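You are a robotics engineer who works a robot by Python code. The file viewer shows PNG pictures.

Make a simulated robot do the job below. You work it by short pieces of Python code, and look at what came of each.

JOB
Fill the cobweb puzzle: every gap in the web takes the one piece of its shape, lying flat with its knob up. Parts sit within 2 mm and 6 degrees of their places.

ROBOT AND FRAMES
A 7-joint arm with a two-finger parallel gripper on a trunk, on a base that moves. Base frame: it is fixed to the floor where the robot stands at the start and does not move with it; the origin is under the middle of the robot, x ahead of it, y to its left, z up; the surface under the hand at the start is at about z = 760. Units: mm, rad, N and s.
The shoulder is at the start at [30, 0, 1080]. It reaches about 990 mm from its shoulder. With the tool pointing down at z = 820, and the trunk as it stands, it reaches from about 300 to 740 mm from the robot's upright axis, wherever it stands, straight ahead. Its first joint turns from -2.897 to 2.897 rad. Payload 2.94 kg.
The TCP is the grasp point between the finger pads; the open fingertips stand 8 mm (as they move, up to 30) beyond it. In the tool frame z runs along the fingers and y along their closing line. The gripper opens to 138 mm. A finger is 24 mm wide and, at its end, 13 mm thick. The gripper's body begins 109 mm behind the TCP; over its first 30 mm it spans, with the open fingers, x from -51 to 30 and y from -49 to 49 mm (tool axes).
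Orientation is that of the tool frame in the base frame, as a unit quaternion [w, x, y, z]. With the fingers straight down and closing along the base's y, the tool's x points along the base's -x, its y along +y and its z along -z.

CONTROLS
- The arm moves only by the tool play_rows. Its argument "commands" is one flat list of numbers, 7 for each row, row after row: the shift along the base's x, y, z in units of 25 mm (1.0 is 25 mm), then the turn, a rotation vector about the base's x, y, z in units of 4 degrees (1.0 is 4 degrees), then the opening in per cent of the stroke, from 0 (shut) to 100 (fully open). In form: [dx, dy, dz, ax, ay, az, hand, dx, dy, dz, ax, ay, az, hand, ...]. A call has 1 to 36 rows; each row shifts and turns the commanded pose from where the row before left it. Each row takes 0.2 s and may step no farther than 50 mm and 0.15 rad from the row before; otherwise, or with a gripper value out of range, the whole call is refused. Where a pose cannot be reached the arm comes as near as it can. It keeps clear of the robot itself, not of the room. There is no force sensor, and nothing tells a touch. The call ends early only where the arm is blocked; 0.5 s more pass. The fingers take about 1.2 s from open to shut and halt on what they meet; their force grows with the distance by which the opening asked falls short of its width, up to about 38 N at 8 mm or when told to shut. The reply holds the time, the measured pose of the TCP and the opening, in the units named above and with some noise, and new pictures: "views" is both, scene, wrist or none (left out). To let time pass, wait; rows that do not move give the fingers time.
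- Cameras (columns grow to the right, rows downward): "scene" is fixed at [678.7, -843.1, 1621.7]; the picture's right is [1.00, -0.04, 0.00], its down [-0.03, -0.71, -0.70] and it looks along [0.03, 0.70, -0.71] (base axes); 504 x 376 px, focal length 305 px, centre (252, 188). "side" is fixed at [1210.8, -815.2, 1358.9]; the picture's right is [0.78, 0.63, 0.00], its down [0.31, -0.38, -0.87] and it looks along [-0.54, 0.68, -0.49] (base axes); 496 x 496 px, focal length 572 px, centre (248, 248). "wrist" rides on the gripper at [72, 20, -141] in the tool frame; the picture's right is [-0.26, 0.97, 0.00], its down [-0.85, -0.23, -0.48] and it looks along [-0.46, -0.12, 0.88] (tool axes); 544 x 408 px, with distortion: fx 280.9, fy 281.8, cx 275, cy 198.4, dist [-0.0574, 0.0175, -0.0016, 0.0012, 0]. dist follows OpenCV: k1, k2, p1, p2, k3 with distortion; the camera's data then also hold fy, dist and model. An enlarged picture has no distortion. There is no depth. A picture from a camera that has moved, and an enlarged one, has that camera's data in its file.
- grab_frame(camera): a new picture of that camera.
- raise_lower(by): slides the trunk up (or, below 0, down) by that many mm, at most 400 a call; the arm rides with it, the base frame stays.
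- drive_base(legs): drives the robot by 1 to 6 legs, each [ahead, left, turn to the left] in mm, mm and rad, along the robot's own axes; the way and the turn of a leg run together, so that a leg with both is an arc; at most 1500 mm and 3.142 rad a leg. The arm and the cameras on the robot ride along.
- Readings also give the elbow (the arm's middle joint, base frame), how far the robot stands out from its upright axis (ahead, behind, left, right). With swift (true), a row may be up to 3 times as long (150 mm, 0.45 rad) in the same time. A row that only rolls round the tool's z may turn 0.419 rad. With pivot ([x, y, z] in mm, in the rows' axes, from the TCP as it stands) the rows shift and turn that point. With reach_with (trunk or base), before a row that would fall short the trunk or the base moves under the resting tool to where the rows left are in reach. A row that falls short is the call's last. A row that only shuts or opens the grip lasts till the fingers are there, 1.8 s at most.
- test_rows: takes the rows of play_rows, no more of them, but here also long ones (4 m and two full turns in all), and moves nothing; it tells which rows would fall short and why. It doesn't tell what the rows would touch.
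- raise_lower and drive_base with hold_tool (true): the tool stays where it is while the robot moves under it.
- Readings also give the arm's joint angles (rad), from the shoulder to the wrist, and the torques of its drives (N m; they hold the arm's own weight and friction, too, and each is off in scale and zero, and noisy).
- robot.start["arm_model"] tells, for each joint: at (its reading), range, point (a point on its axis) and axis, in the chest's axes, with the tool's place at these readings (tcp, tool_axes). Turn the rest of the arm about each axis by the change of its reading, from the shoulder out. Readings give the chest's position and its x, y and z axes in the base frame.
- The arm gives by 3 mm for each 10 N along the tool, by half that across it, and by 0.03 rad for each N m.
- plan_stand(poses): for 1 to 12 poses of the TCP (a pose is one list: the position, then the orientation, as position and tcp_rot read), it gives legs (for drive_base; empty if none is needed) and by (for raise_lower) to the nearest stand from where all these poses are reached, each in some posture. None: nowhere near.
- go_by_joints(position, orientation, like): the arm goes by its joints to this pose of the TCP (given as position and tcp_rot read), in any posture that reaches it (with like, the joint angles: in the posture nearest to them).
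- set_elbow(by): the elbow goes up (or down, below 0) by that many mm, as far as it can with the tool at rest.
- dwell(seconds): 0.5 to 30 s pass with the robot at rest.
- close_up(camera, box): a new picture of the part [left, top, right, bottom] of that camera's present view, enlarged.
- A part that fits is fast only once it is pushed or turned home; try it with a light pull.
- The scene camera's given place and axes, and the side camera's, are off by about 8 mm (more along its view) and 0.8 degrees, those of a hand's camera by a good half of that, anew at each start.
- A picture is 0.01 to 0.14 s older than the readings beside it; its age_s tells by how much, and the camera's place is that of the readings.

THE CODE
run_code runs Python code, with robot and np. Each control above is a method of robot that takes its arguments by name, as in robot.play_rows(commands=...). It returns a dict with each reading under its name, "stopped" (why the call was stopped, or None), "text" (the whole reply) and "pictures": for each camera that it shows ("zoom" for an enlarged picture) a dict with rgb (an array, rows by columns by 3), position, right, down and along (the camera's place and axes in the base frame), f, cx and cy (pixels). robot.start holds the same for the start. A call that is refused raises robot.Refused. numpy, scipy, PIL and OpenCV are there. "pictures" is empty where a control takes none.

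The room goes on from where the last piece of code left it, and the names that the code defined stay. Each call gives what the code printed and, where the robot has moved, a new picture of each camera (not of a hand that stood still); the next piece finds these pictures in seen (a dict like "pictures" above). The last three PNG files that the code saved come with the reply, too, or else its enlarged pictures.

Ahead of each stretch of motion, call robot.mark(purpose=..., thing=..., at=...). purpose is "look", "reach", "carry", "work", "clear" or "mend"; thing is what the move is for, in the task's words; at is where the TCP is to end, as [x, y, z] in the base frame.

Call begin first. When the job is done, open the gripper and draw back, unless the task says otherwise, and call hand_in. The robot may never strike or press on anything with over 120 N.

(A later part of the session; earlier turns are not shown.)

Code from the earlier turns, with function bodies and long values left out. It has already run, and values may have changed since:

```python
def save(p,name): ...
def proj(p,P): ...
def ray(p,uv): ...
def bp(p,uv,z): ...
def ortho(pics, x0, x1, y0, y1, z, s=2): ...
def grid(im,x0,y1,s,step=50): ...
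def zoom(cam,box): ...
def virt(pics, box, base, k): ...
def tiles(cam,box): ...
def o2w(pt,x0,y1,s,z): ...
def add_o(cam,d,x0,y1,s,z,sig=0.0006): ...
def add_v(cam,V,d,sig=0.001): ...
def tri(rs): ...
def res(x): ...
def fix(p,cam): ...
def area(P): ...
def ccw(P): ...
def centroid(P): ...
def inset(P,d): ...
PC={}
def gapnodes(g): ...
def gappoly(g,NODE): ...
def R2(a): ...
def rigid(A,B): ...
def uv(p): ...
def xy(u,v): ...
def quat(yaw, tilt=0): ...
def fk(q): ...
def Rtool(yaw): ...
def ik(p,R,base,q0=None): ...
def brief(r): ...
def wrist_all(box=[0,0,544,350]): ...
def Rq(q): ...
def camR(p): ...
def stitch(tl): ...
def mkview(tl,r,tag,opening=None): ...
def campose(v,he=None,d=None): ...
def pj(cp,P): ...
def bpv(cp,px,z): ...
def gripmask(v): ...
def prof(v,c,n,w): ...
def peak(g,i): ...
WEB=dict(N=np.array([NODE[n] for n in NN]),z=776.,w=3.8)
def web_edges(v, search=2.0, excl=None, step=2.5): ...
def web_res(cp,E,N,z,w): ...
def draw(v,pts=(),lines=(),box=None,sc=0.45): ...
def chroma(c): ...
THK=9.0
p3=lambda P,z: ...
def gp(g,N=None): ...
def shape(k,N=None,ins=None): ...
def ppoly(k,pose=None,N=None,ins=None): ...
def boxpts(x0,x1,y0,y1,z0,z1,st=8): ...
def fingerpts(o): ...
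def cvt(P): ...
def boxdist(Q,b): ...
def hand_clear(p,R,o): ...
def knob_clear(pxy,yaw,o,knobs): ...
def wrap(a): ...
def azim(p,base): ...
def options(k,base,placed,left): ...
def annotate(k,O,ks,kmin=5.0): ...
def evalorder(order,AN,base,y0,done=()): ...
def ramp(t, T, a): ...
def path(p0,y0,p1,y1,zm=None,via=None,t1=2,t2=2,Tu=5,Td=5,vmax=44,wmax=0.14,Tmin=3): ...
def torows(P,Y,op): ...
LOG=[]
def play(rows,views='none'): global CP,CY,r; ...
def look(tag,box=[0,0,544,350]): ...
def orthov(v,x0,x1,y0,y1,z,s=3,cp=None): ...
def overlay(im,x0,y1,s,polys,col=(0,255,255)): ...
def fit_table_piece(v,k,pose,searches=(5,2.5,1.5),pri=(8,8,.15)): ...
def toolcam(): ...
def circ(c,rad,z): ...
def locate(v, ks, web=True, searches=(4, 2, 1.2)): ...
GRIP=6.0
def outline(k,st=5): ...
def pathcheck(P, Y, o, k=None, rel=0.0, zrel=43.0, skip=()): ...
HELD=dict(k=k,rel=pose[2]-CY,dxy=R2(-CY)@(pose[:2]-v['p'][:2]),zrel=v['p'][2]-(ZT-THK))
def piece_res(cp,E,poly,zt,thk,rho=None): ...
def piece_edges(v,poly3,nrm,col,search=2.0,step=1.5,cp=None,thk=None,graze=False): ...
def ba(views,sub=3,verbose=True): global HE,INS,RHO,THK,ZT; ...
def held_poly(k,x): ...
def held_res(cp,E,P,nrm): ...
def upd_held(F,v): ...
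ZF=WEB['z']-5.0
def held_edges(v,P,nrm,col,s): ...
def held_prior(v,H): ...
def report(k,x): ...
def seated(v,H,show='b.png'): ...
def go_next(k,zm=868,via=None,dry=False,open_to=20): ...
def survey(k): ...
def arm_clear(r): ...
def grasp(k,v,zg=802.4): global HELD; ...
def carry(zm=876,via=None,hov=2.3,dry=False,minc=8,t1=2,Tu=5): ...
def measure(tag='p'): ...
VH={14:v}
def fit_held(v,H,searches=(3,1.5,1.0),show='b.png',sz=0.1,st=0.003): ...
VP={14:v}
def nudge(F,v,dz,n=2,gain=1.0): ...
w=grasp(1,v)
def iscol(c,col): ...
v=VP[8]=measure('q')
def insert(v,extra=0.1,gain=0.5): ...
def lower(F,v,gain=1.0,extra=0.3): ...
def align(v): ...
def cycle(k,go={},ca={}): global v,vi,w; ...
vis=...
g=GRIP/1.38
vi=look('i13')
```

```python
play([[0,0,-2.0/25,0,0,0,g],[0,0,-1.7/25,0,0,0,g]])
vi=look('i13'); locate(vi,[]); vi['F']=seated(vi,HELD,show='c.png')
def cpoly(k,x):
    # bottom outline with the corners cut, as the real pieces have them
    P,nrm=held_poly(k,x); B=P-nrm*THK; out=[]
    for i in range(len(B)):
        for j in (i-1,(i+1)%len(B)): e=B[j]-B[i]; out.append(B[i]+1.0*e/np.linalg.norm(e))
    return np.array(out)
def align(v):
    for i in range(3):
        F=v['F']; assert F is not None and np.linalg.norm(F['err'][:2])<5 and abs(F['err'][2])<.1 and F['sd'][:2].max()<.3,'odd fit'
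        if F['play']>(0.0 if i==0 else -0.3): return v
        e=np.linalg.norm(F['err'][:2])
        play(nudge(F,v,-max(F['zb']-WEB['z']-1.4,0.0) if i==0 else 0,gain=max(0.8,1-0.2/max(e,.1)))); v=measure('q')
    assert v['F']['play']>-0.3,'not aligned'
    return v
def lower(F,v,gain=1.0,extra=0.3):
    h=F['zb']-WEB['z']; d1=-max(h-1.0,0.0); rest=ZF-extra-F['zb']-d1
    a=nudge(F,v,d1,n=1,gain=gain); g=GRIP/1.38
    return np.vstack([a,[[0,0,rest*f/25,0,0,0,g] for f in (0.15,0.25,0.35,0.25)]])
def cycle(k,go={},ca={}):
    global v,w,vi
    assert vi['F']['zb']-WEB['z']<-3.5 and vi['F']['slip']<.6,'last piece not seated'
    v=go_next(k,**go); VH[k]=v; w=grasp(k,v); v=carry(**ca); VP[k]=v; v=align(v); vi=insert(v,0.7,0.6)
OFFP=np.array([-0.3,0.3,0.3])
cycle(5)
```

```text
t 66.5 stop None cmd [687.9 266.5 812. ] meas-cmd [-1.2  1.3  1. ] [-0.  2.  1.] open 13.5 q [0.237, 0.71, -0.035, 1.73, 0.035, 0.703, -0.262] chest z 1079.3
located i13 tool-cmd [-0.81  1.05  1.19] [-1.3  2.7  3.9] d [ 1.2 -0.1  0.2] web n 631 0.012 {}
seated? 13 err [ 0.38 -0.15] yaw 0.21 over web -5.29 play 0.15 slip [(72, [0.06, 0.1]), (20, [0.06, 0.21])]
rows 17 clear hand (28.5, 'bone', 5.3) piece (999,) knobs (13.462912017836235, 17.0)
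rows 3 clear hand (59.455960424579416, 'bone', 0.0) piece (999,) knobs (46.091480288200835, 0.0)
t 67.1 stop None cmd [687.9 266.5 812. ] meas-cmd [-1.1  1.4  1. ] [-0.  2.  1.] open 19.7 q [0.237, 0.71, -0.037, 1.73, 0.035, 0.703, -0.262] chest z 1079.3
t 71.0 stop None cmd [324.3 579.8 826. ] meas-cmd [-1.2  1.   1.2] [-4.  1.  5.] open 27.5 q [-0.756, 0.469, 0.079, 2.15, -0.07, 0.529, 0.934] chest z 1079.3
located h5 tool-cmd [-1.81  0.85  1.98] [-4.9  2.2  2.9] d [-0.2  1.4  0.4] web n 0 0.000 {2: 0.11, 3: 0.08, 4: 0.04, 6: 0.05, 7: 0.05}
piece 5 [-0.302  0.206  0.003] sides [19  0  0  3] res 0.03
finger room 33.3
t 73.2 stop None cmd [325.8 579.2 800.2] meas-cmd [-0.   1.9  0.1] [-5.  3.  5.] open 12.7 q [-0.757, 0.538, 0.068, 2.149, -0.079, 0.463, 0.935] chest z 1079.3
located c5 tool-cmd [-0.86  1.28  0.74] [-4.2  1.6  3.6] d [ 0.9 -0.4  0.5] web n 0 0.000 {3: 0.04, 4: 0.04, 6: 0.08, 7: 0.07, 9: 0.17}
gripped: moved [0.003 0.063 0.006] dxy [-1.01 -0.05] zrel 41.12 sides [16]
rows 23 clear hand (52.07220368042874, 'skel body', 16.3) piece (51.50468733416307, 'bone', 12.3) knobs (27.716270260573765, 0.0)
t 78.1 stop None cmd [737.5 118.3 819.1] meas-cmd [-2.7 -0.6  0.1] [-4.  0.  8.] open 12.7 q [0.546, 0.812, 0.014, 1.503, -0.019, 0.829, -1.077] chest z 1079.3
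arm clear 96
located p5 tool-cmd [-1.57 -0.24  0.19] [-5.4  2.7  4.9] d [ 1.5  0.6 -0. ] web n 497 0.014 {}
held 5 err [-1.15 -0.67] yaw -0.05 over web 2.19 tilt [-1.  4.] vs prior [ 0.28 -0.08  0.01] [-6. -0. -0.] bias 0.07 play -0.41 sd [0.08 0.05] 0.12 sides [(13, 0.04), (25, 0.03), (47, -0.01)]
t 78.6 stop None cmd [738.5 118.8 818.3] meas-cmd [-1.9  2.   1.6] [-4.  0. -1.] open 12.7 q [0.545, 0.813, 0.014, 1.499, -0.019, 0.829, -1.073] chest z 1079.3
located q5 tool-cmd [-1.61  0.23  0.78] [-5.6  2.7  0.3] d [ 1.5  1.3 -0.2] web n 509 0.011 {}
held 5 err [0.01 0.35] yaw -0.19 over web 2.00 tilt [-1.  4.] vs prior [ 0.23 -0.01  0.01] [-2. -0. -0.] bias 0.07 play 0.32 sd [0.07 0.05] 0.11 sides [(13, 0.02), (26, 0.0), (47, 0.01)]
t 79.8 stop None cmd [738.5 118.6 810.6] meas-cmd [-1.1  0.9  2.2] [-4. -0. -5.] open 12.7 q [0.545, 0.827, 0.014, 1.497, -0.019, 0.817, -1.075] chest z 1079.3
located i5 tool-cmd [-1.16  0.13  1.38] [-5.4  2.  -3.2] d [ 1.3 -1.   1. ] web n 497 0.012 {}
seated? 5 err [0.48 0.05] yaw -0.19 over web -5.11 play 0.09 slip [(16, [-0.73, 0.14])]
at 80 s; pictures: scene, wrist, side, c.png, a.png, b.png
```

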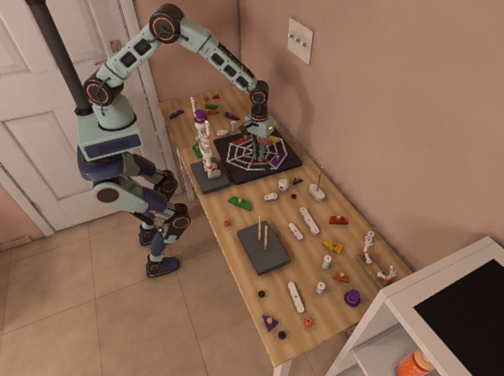

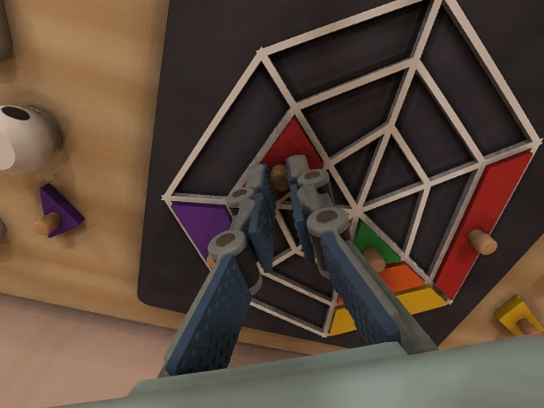

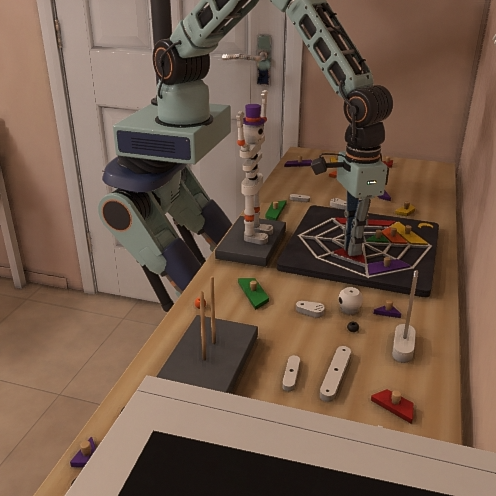

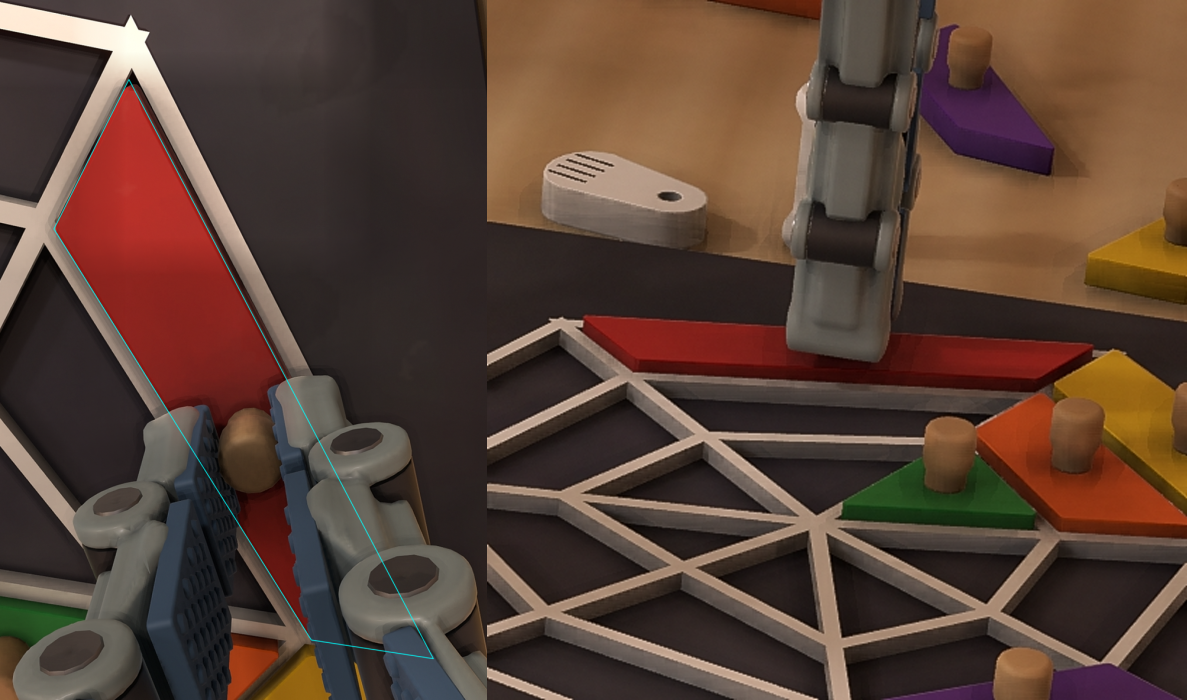

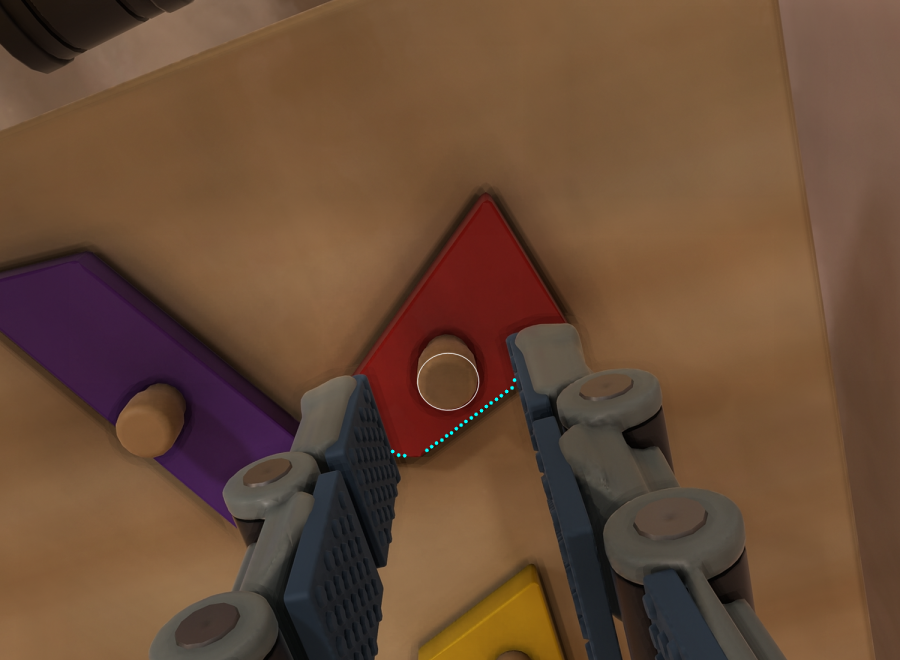

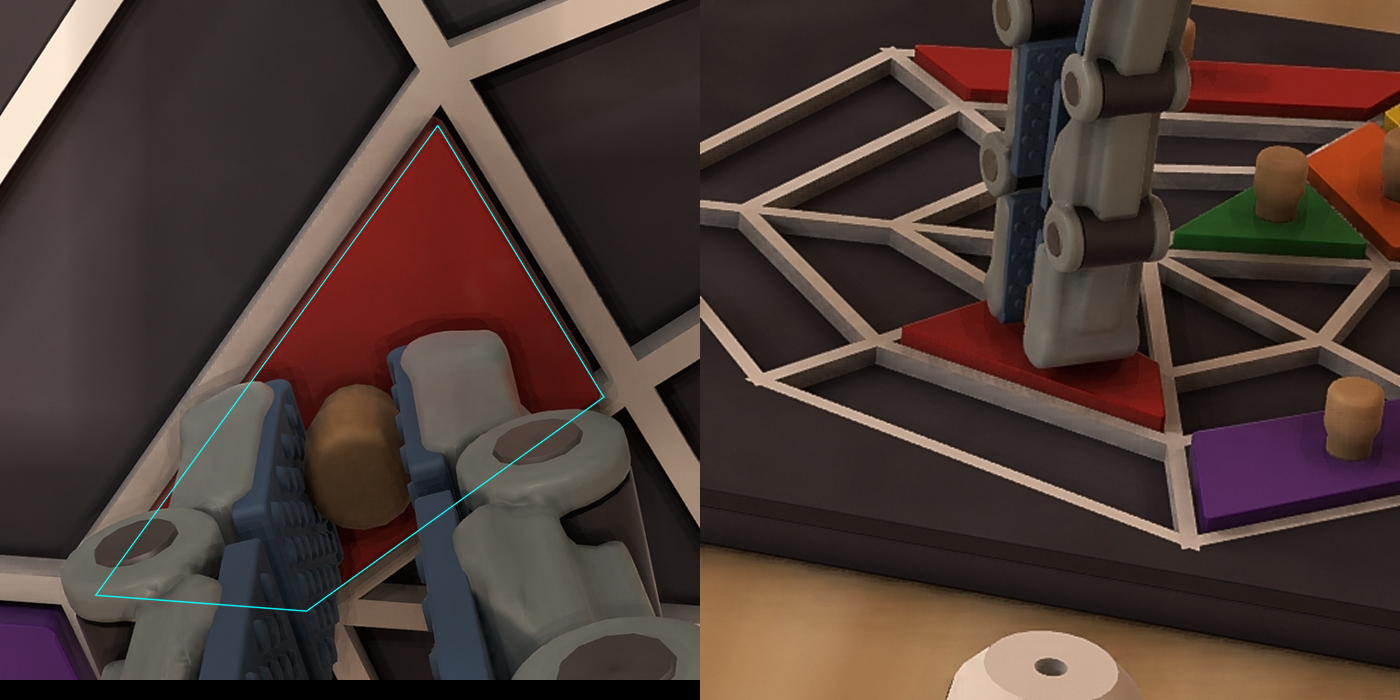

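```python
_seated=seated
def seated(v,H,show='b.png'):
    F=_seated(v,H,show); k=H['k']; P,nrm=held_poly(k,F['x']); E=piece_edges(v,P,nrm,PC[k]['col'],2.0,step=1.0,graze=True); E=E[E[:,1]==0]; rs=held_res(campose(v),E,P,nrm)
    m=[abs(np.median(rs[E[:,0]==i])) for i in range(len(P)) if (E[:,0]==i).sum()>5]; F['slip']=max(m) if m else 9; print('slip %.2f'%F['slip']); return F
vi['F']=seated(vi,HELD,show='c.png')
def cycle(k,go={},ca={}):
    global v,w,vi,OFFP
    assert vi['F']['zb']-WEB['z']<-3.5 and vi['F']['slip']<.6,'last piece not seated'
    v=go_next(k,**go); VH[k]=v; w=grasp(k,v)
    OFFP=np.r_[np.mean([(x['p']-x['CP'])[:2] for x in (vi,v,w)],0)*[1,0.7],0.3]
    v=carry(**ca); VP[k]=v; v=align(v); vi=insert(v,0.7,0.6)
cycle(6)
```

```text
seated? 5 err [0.48 0.05] yaw -0.19 over web -5.11 play 0.09 slip [(16, [-0.73, 0.14])]
slip 0.12
rows 19 clear hand (41.34742649897256, 'skel hand L', 7.0) piece (999,) knobs (13.462912017836244, 19.0)
rows 3 clear hand (75.63797726985149, 'skel head', 3.0) piece (999,) knobs (44.73355324977344, 0.0)
t 80.5 stop None cmd [738.5 118.6 810.6] meas-cmd [-1.   0.9  2.2] [-4. -0.  7.] open 20.3 q [0.546, 0.827, 0.016, 1.497, -0.021, 0.817, -1.082] chest z 1079.3
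t 84.7 stop None cmd [339.7 514.3 826. ] meas-cmd [-1.3  0.8  0.7] [ 3. -5. -1.] open 28.3 q [-0.548, 0.377, 0.183, 2.335, -0.166, 0.436, 0.335] chest z 1079.3
located h6 tool-cmd [-1.92 -0.4   1.44] [ 1.4 -5.3 -0.5] d [-0.3 -0.6  0.5] web n 0 0.000 {2: 0.06, 3: 0.08, 4: 0.09, 7: 0.08, 9: 0.02}
piece 6 [ 0.201  0.051 -0.002] sides [36  0 59 18] res 0.01
finger room 95.4
t 86.9 stop None cmd [341.8 514.8 800.8] meas-cmd [-1.1  0.6  1.6] [ 3. -5. -1.] open 12.7 q [-0.571, 0.454, 0.154, 2.33, -0.194, 0.365, 0.356] chest z 1079.3
located c6 tool-cmd [-1.43 -0.21  1.51] [ 1.7 -4.1  0.3] d [ 0.9  0.4 -0.7] web n 0 0.000 {3: 0.08, 4: 0.05, 7: 0.07, 9: 0.06}
gripped: moved [ 0.484 -0.341  0.007] dxy [-0.42 -0.32] zrel 42.42 sides [25  0 41 16]
rows 21 clear hand (38.173101824658985, 'skel body', 14.3) piece (44.48753171361909, 'stand', 19.7) knobs (35.512389463232594, 18.7)
t 91.5 stop None cmd [659.7 105.8 820.4] meas-cmd [-0.9 -0.   1.1] [-4.  1.  3.] open 12.7 q [0.384, 0.672, -0.265, 1.812, 0.253, 0.691, 0.082] chest z 1079.3
arm clear 51
located p6 tool-cmd [-0.83  0.83  0.66] [-2.3  2.   3.2] d [ 1.4  1.6 -0.8] web n 476 0.017 {}
held 6 err [0.48 0.88] yaw -0.05 over web 2.68 tilt [0. 3.] vs prior [-0.02 -0.11  0.02] [-4. -1. -1.] bias 0.01 play -0.32 sd [0.06 0.14] 0.22 sides [(26, -0.02), (25, 0.02), (12, -0.01), (15, 0.03)]
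t 92.0 stop None cmd [659.3 105.1 819.2] meas-cmd [-1.3 -0.9 -0.4] [-4.  1.  0.] open 12.7 q [0.386, 0.672, -0.265, 1.815, 0.255, 0.688, 0.079] chest z 1079.3
located q6 tool-cmd [-1.59  0.74  0.77] [-2.5  2.1 -0.1] d [ 1.6  0.9 -1.2] web n 483 0.018 {}
held 6 err [-0.63  0.12] yaw -0.01 over web 1.50 tilt [1. 4.] vs prior [0.05 0.03 0.01] [ 1. -1. -0.] bias 0.01 play 0.03 sd [0.06 0.14] 0.22 sides [(26, -0.02), (24, 0.01), (11, 0.01), (15, 0.01)]
t 93.3 stop None cmd [659.7 105.  812. ] meas-cmd [-0.6  0.6  1.1] [-4.  1.  0.] open 12.7 q [0.387, 0.686, -0.262, 1.812, 0.258, 0.675, 0.079] chest z 1079.3
located i6 tool-cmd [-1.    1.45  1.81] [-3.8  2.6  0.2] d [2.4 0.6 0.6] web n 470 0.019 {}
seated? 6 err [0.32 0.71] yaw 0.02 over web -4.67 play -0.08 slip [(17, [0.1, 0.37]), (13, [-0.03, -0.01])]
slip 0.11
at 93 s; pictures: scene, wrist, side, c.png, a.png, b.png
```

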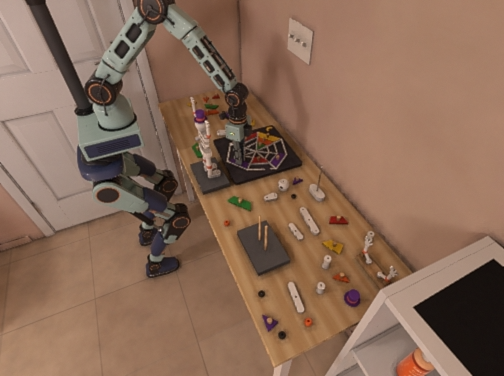

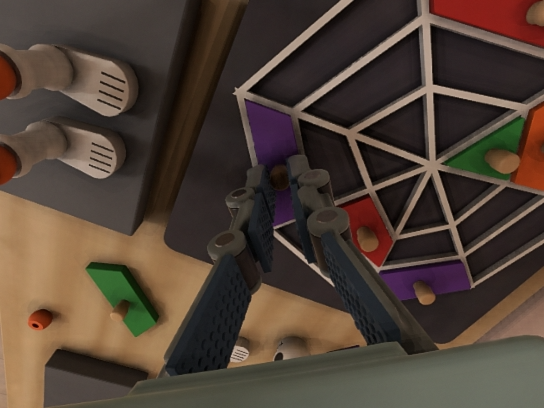

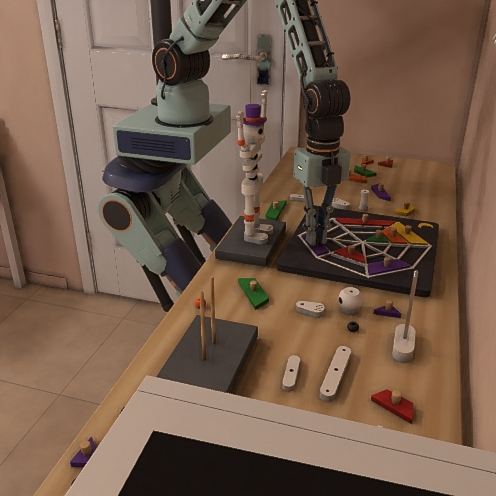

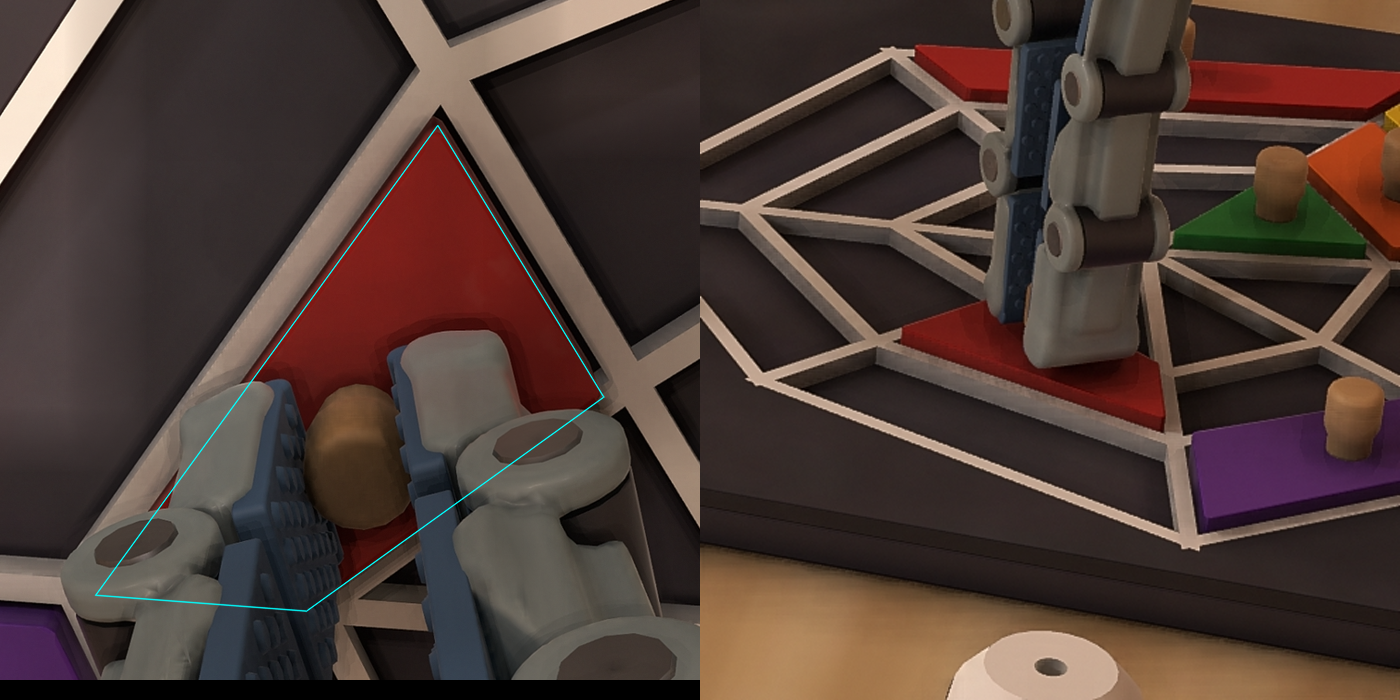

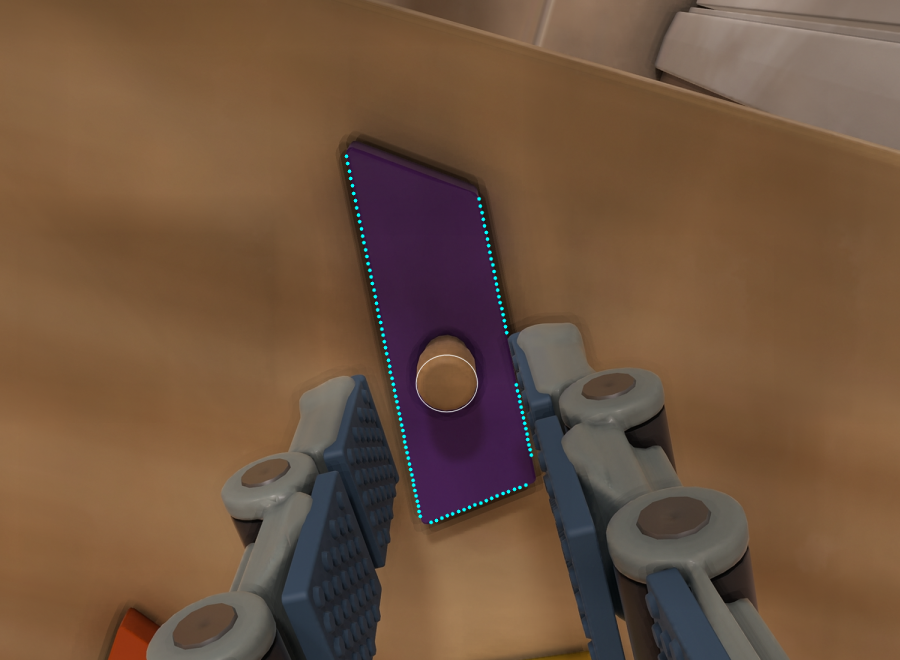

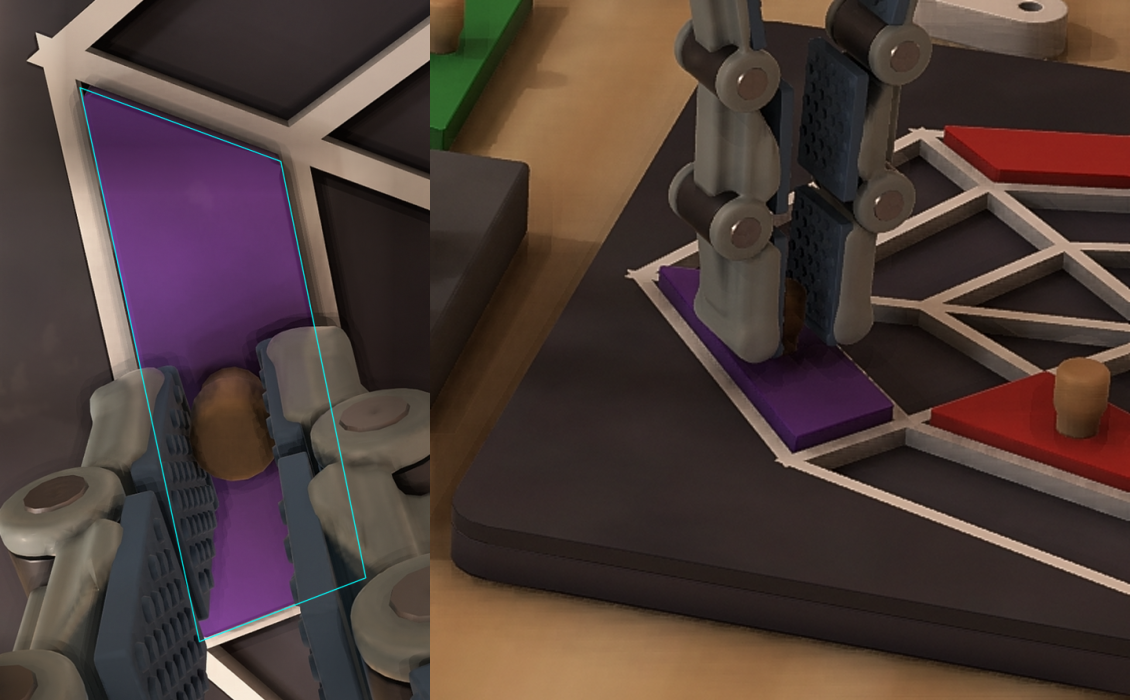

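```python
cycle(7)
```

```text
rows 18 clear hand (30.29091214422604, 'bone', 9.7) piece (999,) knobs (13.462912017836254, 18.0)
rows 3 clear hand (49.99243740685816, 'skel body', 0.0) piece (999,) knobs (48.410200403197905, 0.0)
t 93.9 stop None cmd [659.7 105.  812. ] meas-cmd [-1.8  1.3  1.3] [-0. -2.  0.] open 19.6 q [0.393, 0.686, -0.257, 1.813, 0.262, 0.675, 0.073] chest z 1079.3
t 97.7 stop None cmd [515.4 574.1 826. ] meas-cmd [-2.4  0.9  0.8] [-4.  2.  2.] open 27.9 q [-0.552, 0.653, -0.126, 1.798, 0.117, 0.705, 0.958] chest z 1079.3
located h7 tool-cmd [-2.89  1.87  1.63] [-2.   1.7  1.2] d [1.3 1.1 0.2] web n 0 0.000 {3: 0.04, 9: 0.06, 11: 0.08}
piece 7 [ 0.038 -0.03  -0.003] sides [31 19] res 0.01
finger room 27.9
t 99.9 stop None cmd [518.3 572.2 800.6] meas-cmd [-2.6 -0.1  1.7] [-2.  2.  2.] open 12.8 q [-0.536, 0.703, -0.119, 1.798, 0.126, 0.651, 0.942] chest z 1079.3
located c7 tool-cmd [-2.04  1.38  1.41] [-1.3  2.   0.6] d [ 0.4  1.  -0.5] web n 0 0.000 {2: 0.03, 3: 0.01, 9: 0.04, 11: 0.06}
gripped: moved [-0.098 -0.798  0.006] dxy [-0.86 -0.52] zrel 42.13 sides [13 14]
rows 19 clear hand (36.87326487706469, 'bone', 9.7) piece (23.865543244633955, 'bone', 9.3) knobs (33.134156937657394, 16.7)
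t 104.0 stop None cmd [660.1 182.  820.2] meas-cmd [-2.   1.1  1.3] [-2. -4. -2.] open 12.8 q [0.538, 0.635, 0.133, 1.855, -0.133, 0.656, -1.34] chest z 1079.3
arm clear 82
located p7 tool-cmd [-0.88 -1.03  1.46] [-4.4 -2.1 -0.6] d [ 2.1 -0.5 -0.5] web n 505 0.014 {}
held 7 err [ 1.1  -2.38] yaw -0.26 over web 3.47 tilt [-2. -1.] vs prior [-0.02 -0.15  0.01] [-4.  1. -0.] bias 0.07 play -2.14 sd [0.07 0.08] 0.18 sides [(13, -0.03), (14, 0.02), (36, 0.01), (28, 0.02)]
t 104.9 stop None cmd [659.1 184.2 818.1] meas-cmd [-0.9 -0.7  2.4] [-5. -4.  4.] open 12.8 q [0.536, 0.639, 0.133, 1.855, -0.134, 0.653, -1.342] chest z 1079.3
located q7 tool-cmd [ 0.25 -1.28  1.75] [-4.4 -2.   3.1] d [ 2.8 -0.1  0.2] web n 510 0.013 {}
held 7 err [ 1.22 -0.43] yaw 0.19 over web 1.69 tilt [-2. -1.] vs prior [0.   0.   0.01] [ 0.  1. -0.] bias 0.07 play -0.56 sd [0.07 0.08] 0.18 sides [(13, -0.02), (14, 0.02), (36, 0.01), (25, 0.02)]
t 105.5 stop None cmd [658.1 184.6 818.1] meas-cmd [-1.2  0.5  1.1] [-5. -4.  5.] open 12.8 q [0.536, 0.637, 0.134, 1.861, -0.134, 0.649, -1.342] chest z 1079.3
located q7 tool-cmd [-0.34 -1.4   1.31] [-3.8 -2.1  5. ] d [ 1.5  0.4 -0.3] web n 506 0.013 {}
held 7 err [-0.37 -0.15] yaw 0.11 over web 1.24 tilt [-2. -1.] vs prior [0.04 0.01 0.01] [-2.  0. -0.] bias 0.05 play -0.18 sd [0.12 0.1 ] 0.3 sides [(13, -0.01), (14, 0.01), (28, 0.01)]
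t 106.7 stop None cmd [658.3 184.6 811.1] meas-cmd [-1.3  0.3  2.4] [-4. -1.  4.] open 12.8 q [0.534, 0.651, 0.133, 1.861, -0.138, 0.637, -1.34] chest z 1079.3
located i7 tool-cmd [-0.29 -1.52  2.12] [-3.6 -1.4  3.1] d [ 0.7 -1.  -1. ] web n 485 0.015 {}
seated? 7 err [-0.12 -0.18] yaw 0.10 over web -4.90 play 0.07 slip [(13, [-0.08, 0.02]), (14, [0.29, 0.32])]
slip 0.31
at 107 s; pictures: scene, wrist, side, a.png, b.png
```

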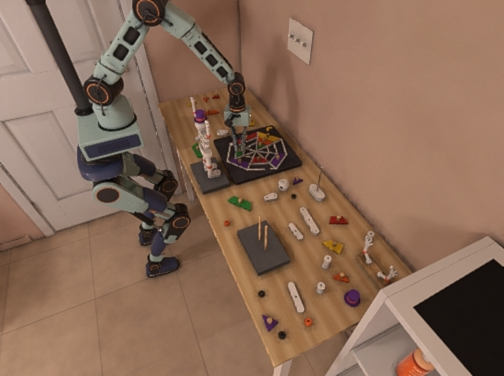

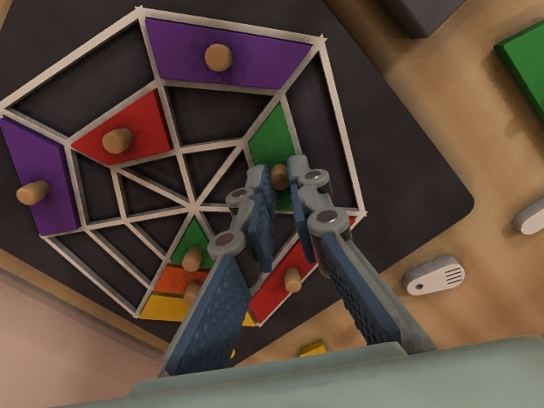

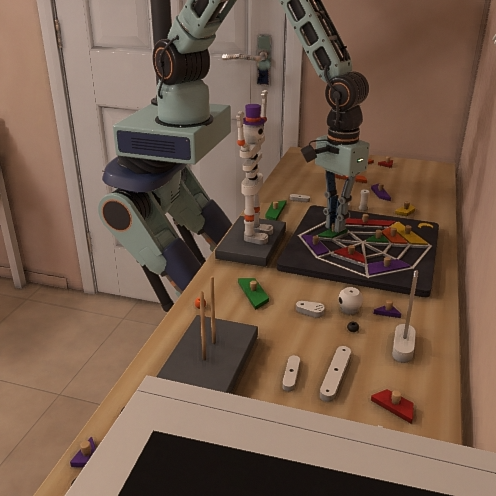

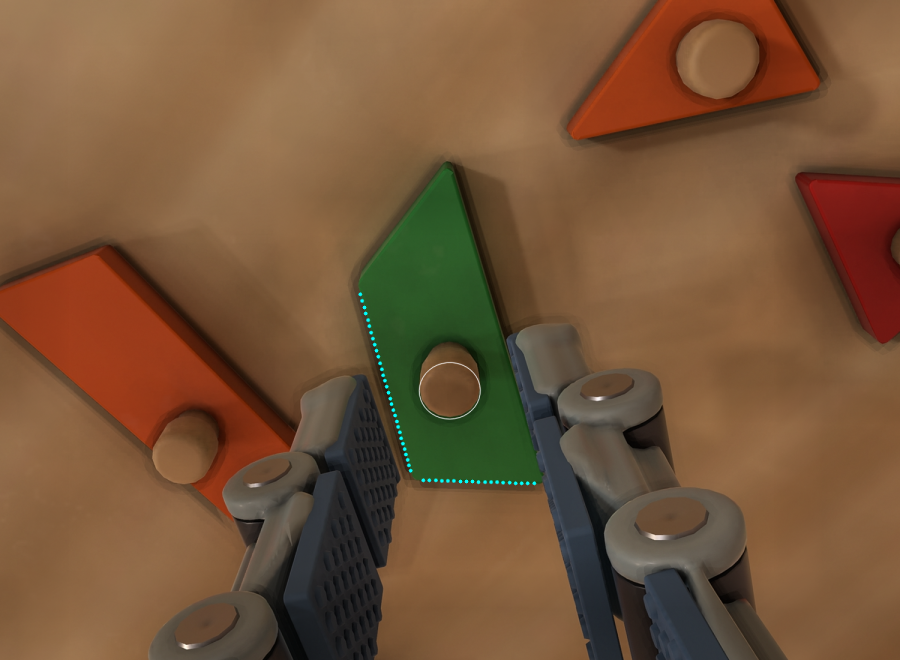

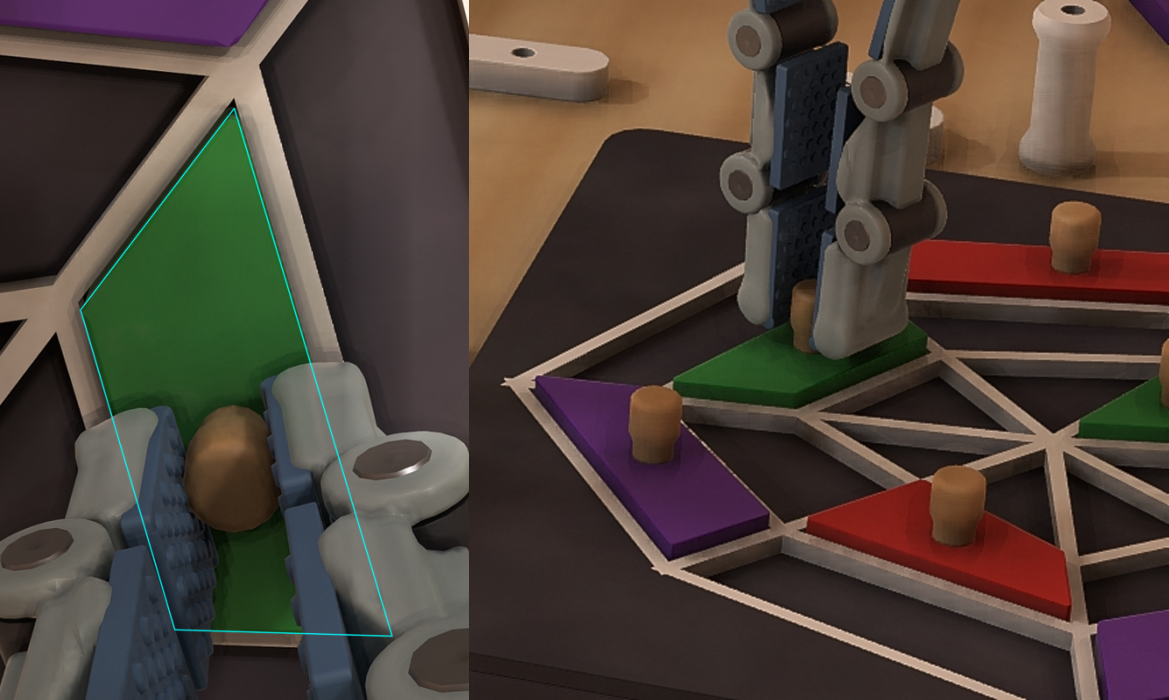

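```python
S=[x for x in list(VH.values())+list(VP.values()) if 'p' in x]
for nm,ref in (('reading',lambda x:np.array(x['r']['position'])),('cam',lambda x:x['pt']),('cmd',lambda x:x['CP'])):
    A=np.vstack([np.c_[R2(x['CY']),np.eye(2)] for x in S]); b=np.concatenate([(x['p']-ref(x))[:2] for x in S]); c=np.linalg.lstsq(A,b,rcond=None)[0]
    print(nm,c.round(2),'rms',(b-A@c).std().round(2),'raw',b.reshape(-1,2).std(0).round(2),'z',np.mean([(x['p']-ref(x))[2] for x in S]).round(2))
for x in sorted(S,key=lambda x:x['r']['clock']): print(x['tag'],round(np.degrees(x['CY'])),(x['p']-x['CP']).round(1),(x['p']-x['r']['position']).round(1),(x['p']-x['pt']).round(1),x['r']['chest position'],x['r']['joint angles'][2])
```

```text
reading [-1.61  0.68  1.6  -0.03] rms 0.6 raw [0.59 1.12] z 0.4
cam [-1.49  0.72  2.08  0.57] rms 0.68 raw [0.73 1.08] z -0.04
cmd [-1.47 -0.    0.3   1.03] rms 0.8 raw [1.13 0.79] z 0.92
h14 79 [ 1.7 -0.8  1.2] [ 0.2 -2.2 -0.1] [ 0.8 -2.1  0.3] [151.2, 200.0, 1079.3] 0.265
p14 6 [0.7 0.9 0.2] [0.4 0.9 0.3] [-0.1  1.1  0.4] [151.3, 200.0, 1079.3] -0.049
h1 8 [-1.   0.4  0.9] [0.8 0.7 1. ] [0.7 0.6 0.2] [151.2, 200.0, 1079.3] -0.028
p1 67 [ 0.7 -0.4  0.5] [ 0.5 -1.4  1.2] [ 1.3  0.8 -0.2] [151.3, 200.0, 1079.3] 0.155
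h8 65 [-0.3  0.7  0.5] [-0.  -0.5 -0.6] [ 0.5 -0.8  0. ] [151.2, 200.0, 1079.3] 0.169
q8 22 [-0.7  0.6  0.4] [-0.1  0.5 -0. ] [ 0.3  2.1 -1.3] [151.3, 199.9, 1079.3] -0.012
h13 25 [-0.8  1.2  1.2] [-0.5 -1.3  0.4] [-0.2 -0.1 -0.4] [151.1, 200.0, 1079.3] 0.068
p13 20 [-0.8  0.6  0.5] [0.3 0.7 1.2] [0.5 0.5 0.7] [151.3, 200.0, 1079.3] -0.037
h5 18 [-1.8  0.8  2. ] [-0.6 -0.1  0.8] [-0.2  1.4  0.4] [151.3, 200.0, 1079.3] 0.079
p5 53 [-1.6 -0.2  0.2] [1.1 0.3 0.1] [ 1.5  0.6 -0. ] [151.3, 200.0, 1079.3] 0.014
h6 52 [-1.9 -0.4  1.4] [-0.7 -1.2  0.7] [-0.3 -0.6  0.5] [151.3, 200.0, 1079.3] 0.183
p6 -29 [-0.8  0.8  0.7] [ 0.1  0.8 -0.4] [ 1.4  1.6 -0.8] [151.3, 199.9, 1079.3] -0.265
h7 -13 [-2.9  1.9  1.6] [-0.5  1.   0.8] [1.3 1.1 0.2] [151.3, 200.0, 1079.3] -0.126
p7 80 [-0.9 -1.   1.5] [ 1.2 -2.1  0.1] [ 2.1 -0.5 -0.5] [151.2, 200.0, 1079.3] 0.133
at 107 s; pictures: none, as the robot has not moved
```

```python
DEL=np.array([-1.5,0.4]); WEBV=[VP[5],VP[6],VP[7]]
def cycle(k,go={},ca={}):
    global v,w,vi,OFFP
    assert vi['F']['zb']-WEB['z']<-3.5 and vi['F']['slip']<.6,'last piece not seated'
    WEBV.append(vi); v=go_next(k,**go); VH[k]=v; finish(k,ca)
def finish(k,ca={}):
    global v,w,vi,OFFP
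    w=grasp(k,v); S=WEBV[-3:]+[w]
    OFFP=np.r_[np.mean([(x['p']-x['CP'])[:2]-R2(x['CY'])@DEL for x in S],0)+R2(PC[k]['g']+PC[k]['tn'])@DEL,0.6]
    v=carry(**ca); VP[k]=v; WEBV.append(v); v=align(v); vi=insert(v,0.7,0.6)
cycle(3)
```

```text
rows 18 clear hand (28.5, 'bone', 7.7) piece (999,) knobs (13.462912017836272, 18.0)
rows 3 clear hand (44.577313108062526, 'skel head', 1.7) piece (999,) knobs (58.88186803154167, 0.0)
t 107.3 stop None cmd [658.3 184.6 811.1] meas-cmd [-1.4  0.5  2.3] [-6. -2.  4.] open 19.9 q [0.532, 0.651, 0.131, 1.861, -0.14, 0.635, -1.339] chest z 1079.3
t 111.3 stop None cmd [482.2 647.8 826. ] meas-cmd [-1.6  0.9  2. ] [-1.  2.  2.] open 28.1 q [-0.452, 0.73, 0.194, 1.651, -0.182, 0.78, -0.304] chest z 1079.3
located h3 tool-cmd [-1.48 -0.94  2.27] [-2.9  2.6  4. ] d [ 1.7 -1.3 -0.6] web n 0 0.000 {4: 0.02, 9: 0.05, 11: 0.13}
piece 3 [ 0.066  0.084 -0.001] sides [32 19 24] res 0.02
finger room 26.5
t 113.4 stop None cmd [483.7 648.8 799.9] meas-cmd [-0.7  0.5  2. ] [-1.  2.  5.] open 12.8 q [-0.457, 0.784, 0.183, 1.641, -0.192, 0.738, -0.3] chest z 1079.3
located c3 tool-cmd [-0.33 -0.66  2.04] [-1.7  4.   4.6] d [ 0.8 -0.7 -0.5] web n 0 0.000 {2: 0.03, 4: 0.02, 9: 0.03}
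gripped: moved [1.256 0.045 0.003] dxy [-0.22 -0.15] zrel 42.12 sides [19 12 27]
rows 24 clear hand (36.5, 'bone', 12.0) piece (23.87726081189851, 'bone', 12.3) knobs (18.186760526127188, 22.7)
t 118.5 stop None cmd [759.1 159.5 819.8] meas-cmd [-1.1 -0.4  0.1] [ 1. -3.  4.] open 12.8 q [0.25, 0.876, -0.34, 1.422, 0.335, 0.897, 0.555] chest z 1079.3
arm clear 129
located p3 tool-cmd [0.13 0.28 1.06] [ 2.4 -0.6  3.4] d [ 1.2  1.3 -0.4] web n 412 0.018 {}
held 3 err [ 0.53 -1.43] yaw -0.17 over web 2.77 tilt [-2.  0.] vs prior [-0.04 -0.04  0.01] [-6.  0. -0.] bias 0.12 play -0.19 sd [0.07 0.11] 0.31 sides [(19, 0.02), (11, 0.01), (21, 0.01)]
t 119.2 stop None cmd [758.6 160.7 818.5] meas-cmd [-0.7 -0.8 -0.2] [ 1. -3. -1.] open 12.8 q [0.246, 0.878, -0.339, 1.428, 0.335, 0.892, 0.559] chest z 1079.3
located q3 tool-cmd [-0.06  1.72  0.7 ] [ 2.3 -0.5 -1.6] d [1.1 1.  0. ] web n 419 0.017 {}
held 3 err [-0.16  1.23] yaw -0.14 over web 1.04 tilt [-2.  1.] vs prior [-0.03 -0.01  0.01] [ 0. -0. -0.] bias 0.09 play -0.81 sd [0.07 0.1 ] 0.29 sides [(19, 0.02), (12, 0.03), (27, 0.01)]
t 119.8 stop None cmd [758.8 159.7 818.5] meas-cmd [-1.4  0.2  2.2] [ 1. -3. -2.] open 12.8 q [0.248, 0.876, -0.339, 1.428, 0.335, 0.894, 0.557] chest z 1079.3
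located q3 tool-cmd [-0.28  1.68  1.84] [ 2.7 -1.3 -3. ] d [ 2.6  0.8 -0.4] web n 418 0.019 {}
held 3 err [-0.16  0.17] yaw -0.16 over web 2.18 tilt [-1. -0.] vs prior [ 0.05 -0.01  0.01] [-0.  0. -0.] bias 0.13 play 0.10 sd [0.07 0.1 ] 0.3 sides [(19, 0.02), (11, 0.02), (25, 0.0)]
t 121.1 stop None cmd [758.9 159.6 810.6] meas-cmd [-0.3 -0.9  1.7] [-1. -2.  5.] open 12.8 q [0.251, 0.89, -0.333, 1.424, 0.337, 0.881, 0.546] chest z 1079.3
located i3 tool-cmd [0.17 1.35 1.91] [ 2.8 -1.   4.9] d [ 1.2  1.  -0.1] web n 420 0.018 {}
seated? 3 err [ 0.37 -0.26] yaw 0.33 over web -5.64 play 0.22 slip [(19, [0.15, 0.17]), (12, [0.04, 0.06])]
slip 0.16
at 121 s; pictures: scene, wrist, side, a.png, b.png
```

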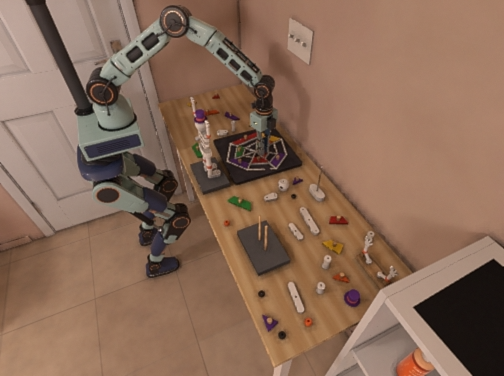

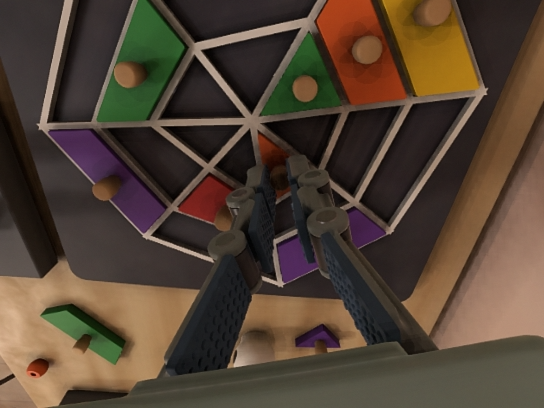

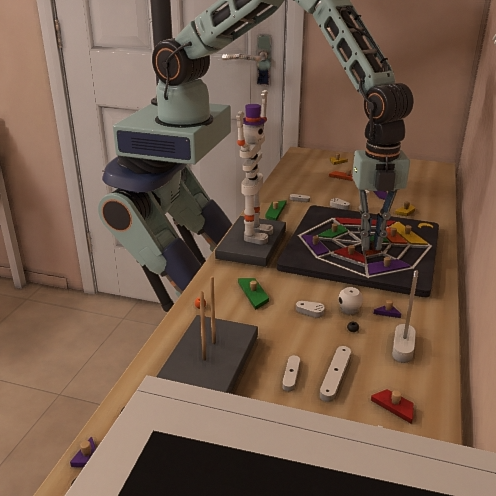

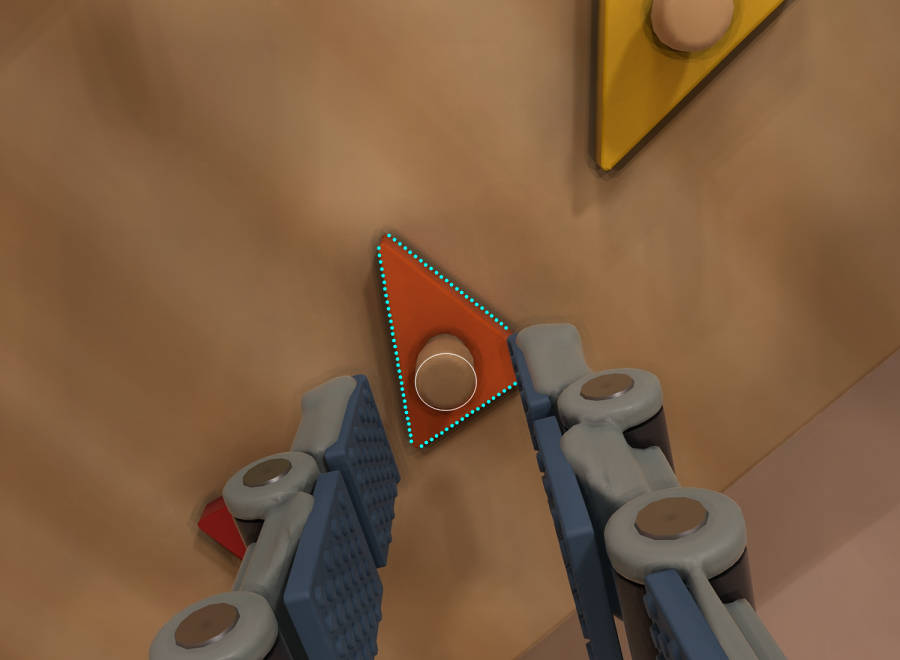

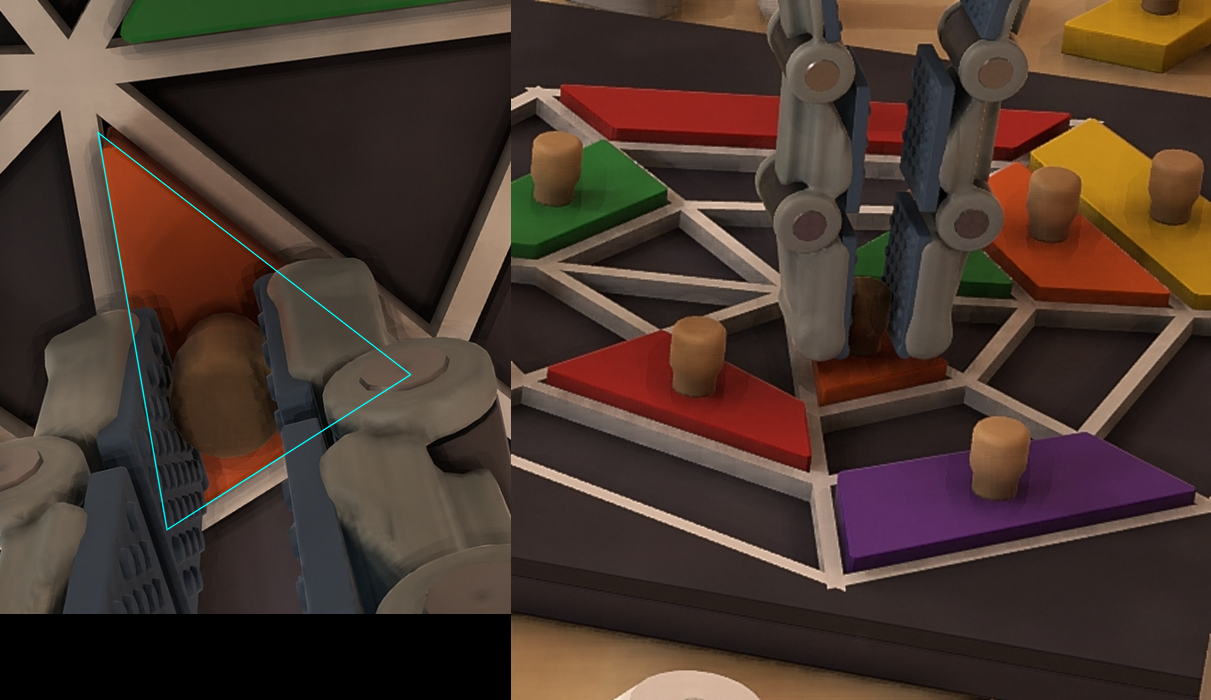

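```python
def align(v):
    for i in range(3):
        F=v['F']; assert F is not None and np.linalg.norm(F['err'][:2])<5 and abs(F['err'][2])<.1 and F['sd'][:2].max()<.3,'odd fit'
        if F['play']>-0.3: return v
        e=np.linalg.norm(F['err'][:2])
        play(nudge(F,v,-max(F['zb']-WEB['z']-1.4,0.0) if i==0 else 0,gain=max(0.7,1-0.3/max(e,.1)))); v=measure('q')
    assert v['F']['play']>-0.3,'not aligned'
    return v
cycle(12,go=dict(zm=858),ca=dict(zm=862))
```

```text
rows 12 clear hand (50.43731096697998, 'bone', 12.0) piece (999,) knobs (10.936939037060707, 0.0)
rows 3 clear hand (119.38019201780457, 'back wall', 3.0) piece (999,) knobs (14.786922627322323, 0.0)
t 121.8 stop None cmd [758.9 159.6 810.6] meas-cmd [-0.7 -0.3  0.5] [-1. -2.  5.] open 19.5 q [0.253, 0.892, -0.332, 1.424, 0.337, 0.88, 0.546] chest z 1079.3
t 124.4 stop None cmd [720.3 413.9 826. ] meas-cmd [-0.6  0.7  1. ] [-1. -2.  5.] open 27.6 q [-0.195, 0.853, -0.325, 1.443, 0.314, 0.895, 1.009] chest z 1079.3
located h12 tool-cmd [0.15 2.61 1.6 ] [ 1.5 -1.3  5.3] d [ 0.4  1.5 -1.3] web n 255 0.025 {11: 0.04}
piece 12 [-0.066 -0.105  0.001] sides [20  0  0  9] res 0.05
finger room 94.4
t 126.4 stop None cmd [720.1 411.2 800.6] meas-cmd [0.2 0.2 2.1] [ 1. -3.  5.] open 12.9 q [-0.183, 0.89, -0.312, 1.456, 0.326, 0.845, 0.995] chest z 1079.3
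located c12 tool-cmd [-0.35  2.04  1.48] [ 3.5 -1.9  4.9] d [1.2 1.3 0.4] web n 190 0.016 {11: 0.02}
gripped: moved [-0.782 -0.911 -0.001] dxy [ 0.07 -0.43] zrel 42.24 sides [13  0  0  2]
rows 27 clear hand (53.51449552110411, 'bone', 0.0) piece (62.69449430997258, 'bone', 0.7) knobs (6.611740155563133, 25.7)
t 132.2 stop None cmd [786.7 142.6 820. ] meas-cmd [-2.9  1.   0.5] [ 2. -1.  3.] open 12.9 q [0.623, 0.934, 0.232, 1.276, -0.227, 0.958, -1.817] chest z 1079.2
arm clear 109
located p12 tool-cmd [-0.39 -0.7   0.64] [0.  0.5 3. ] d [ 0.4 -0.3  0.4] web n 430 0.016 {}
held 12 err [-0.85  0.98] yaw 0.22 over web 2.35 tilt [ 2. -3.] vs prior [ 0.   -0.13  0.01] [ 1. -0. -0.] bias 0.10 play -0.53 sd [0.06 0.1 ] 0.18 sides [(15, 0.03), (23, 0.0), (23, 0.01)]
t 132.6 stop None cmd [787.3 141.9 819. ] meas-cmd [-1.8  1.1  1. ] [ 2. -1.  4.] open 12.9 q [0.623, 0.937, 0.232, 1.271, -0.225, 0.96, -1.819] chest z 1079.1
located q12 tool-cmd [ 0.02 -0.13  1.51] [0.5 0.5 4.2] d [ 0.7 -0.3 -0.5] web n 427 0.015 {}
held 12 err [0.19 0.78] yaw 0.23 over web 2.26 tilt [ 3. -3.] vs prior [-0.02 -0.04  0.01] [ 1. -0. -0.] bias 0.08 play -0.23 sd [0.06 0.1 ] 0.17 sides [(14, 0.03), (23, -0.0), (31, 0.01)]
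t 133.8 stop None cmd [787.2 141.4 811. ] meas-cmd [-1.6  0.3  2.3] [ 2. -1.  5.] open 12.9 q [0.621, 0.949, 0.23, 1.271, -0.229, 0.948, -1.819] chest z 1079.2
located i12 tool-cmd [ 0.46 -0.38  2.29] [-0.2 -0.8  5. ] d [ 0.5 -0.1 -0.2] web n 413 0.017 {}
seated? 12 err [0.57 0.03] yaw 0.21 over web -4.92 play -0.30 slip [(16, [0.21, 0.53]), (2, [0.11, 0.14])]
slip 0.42
at 134 s; pictures: scene, wrist, side, a.png, b.png
```

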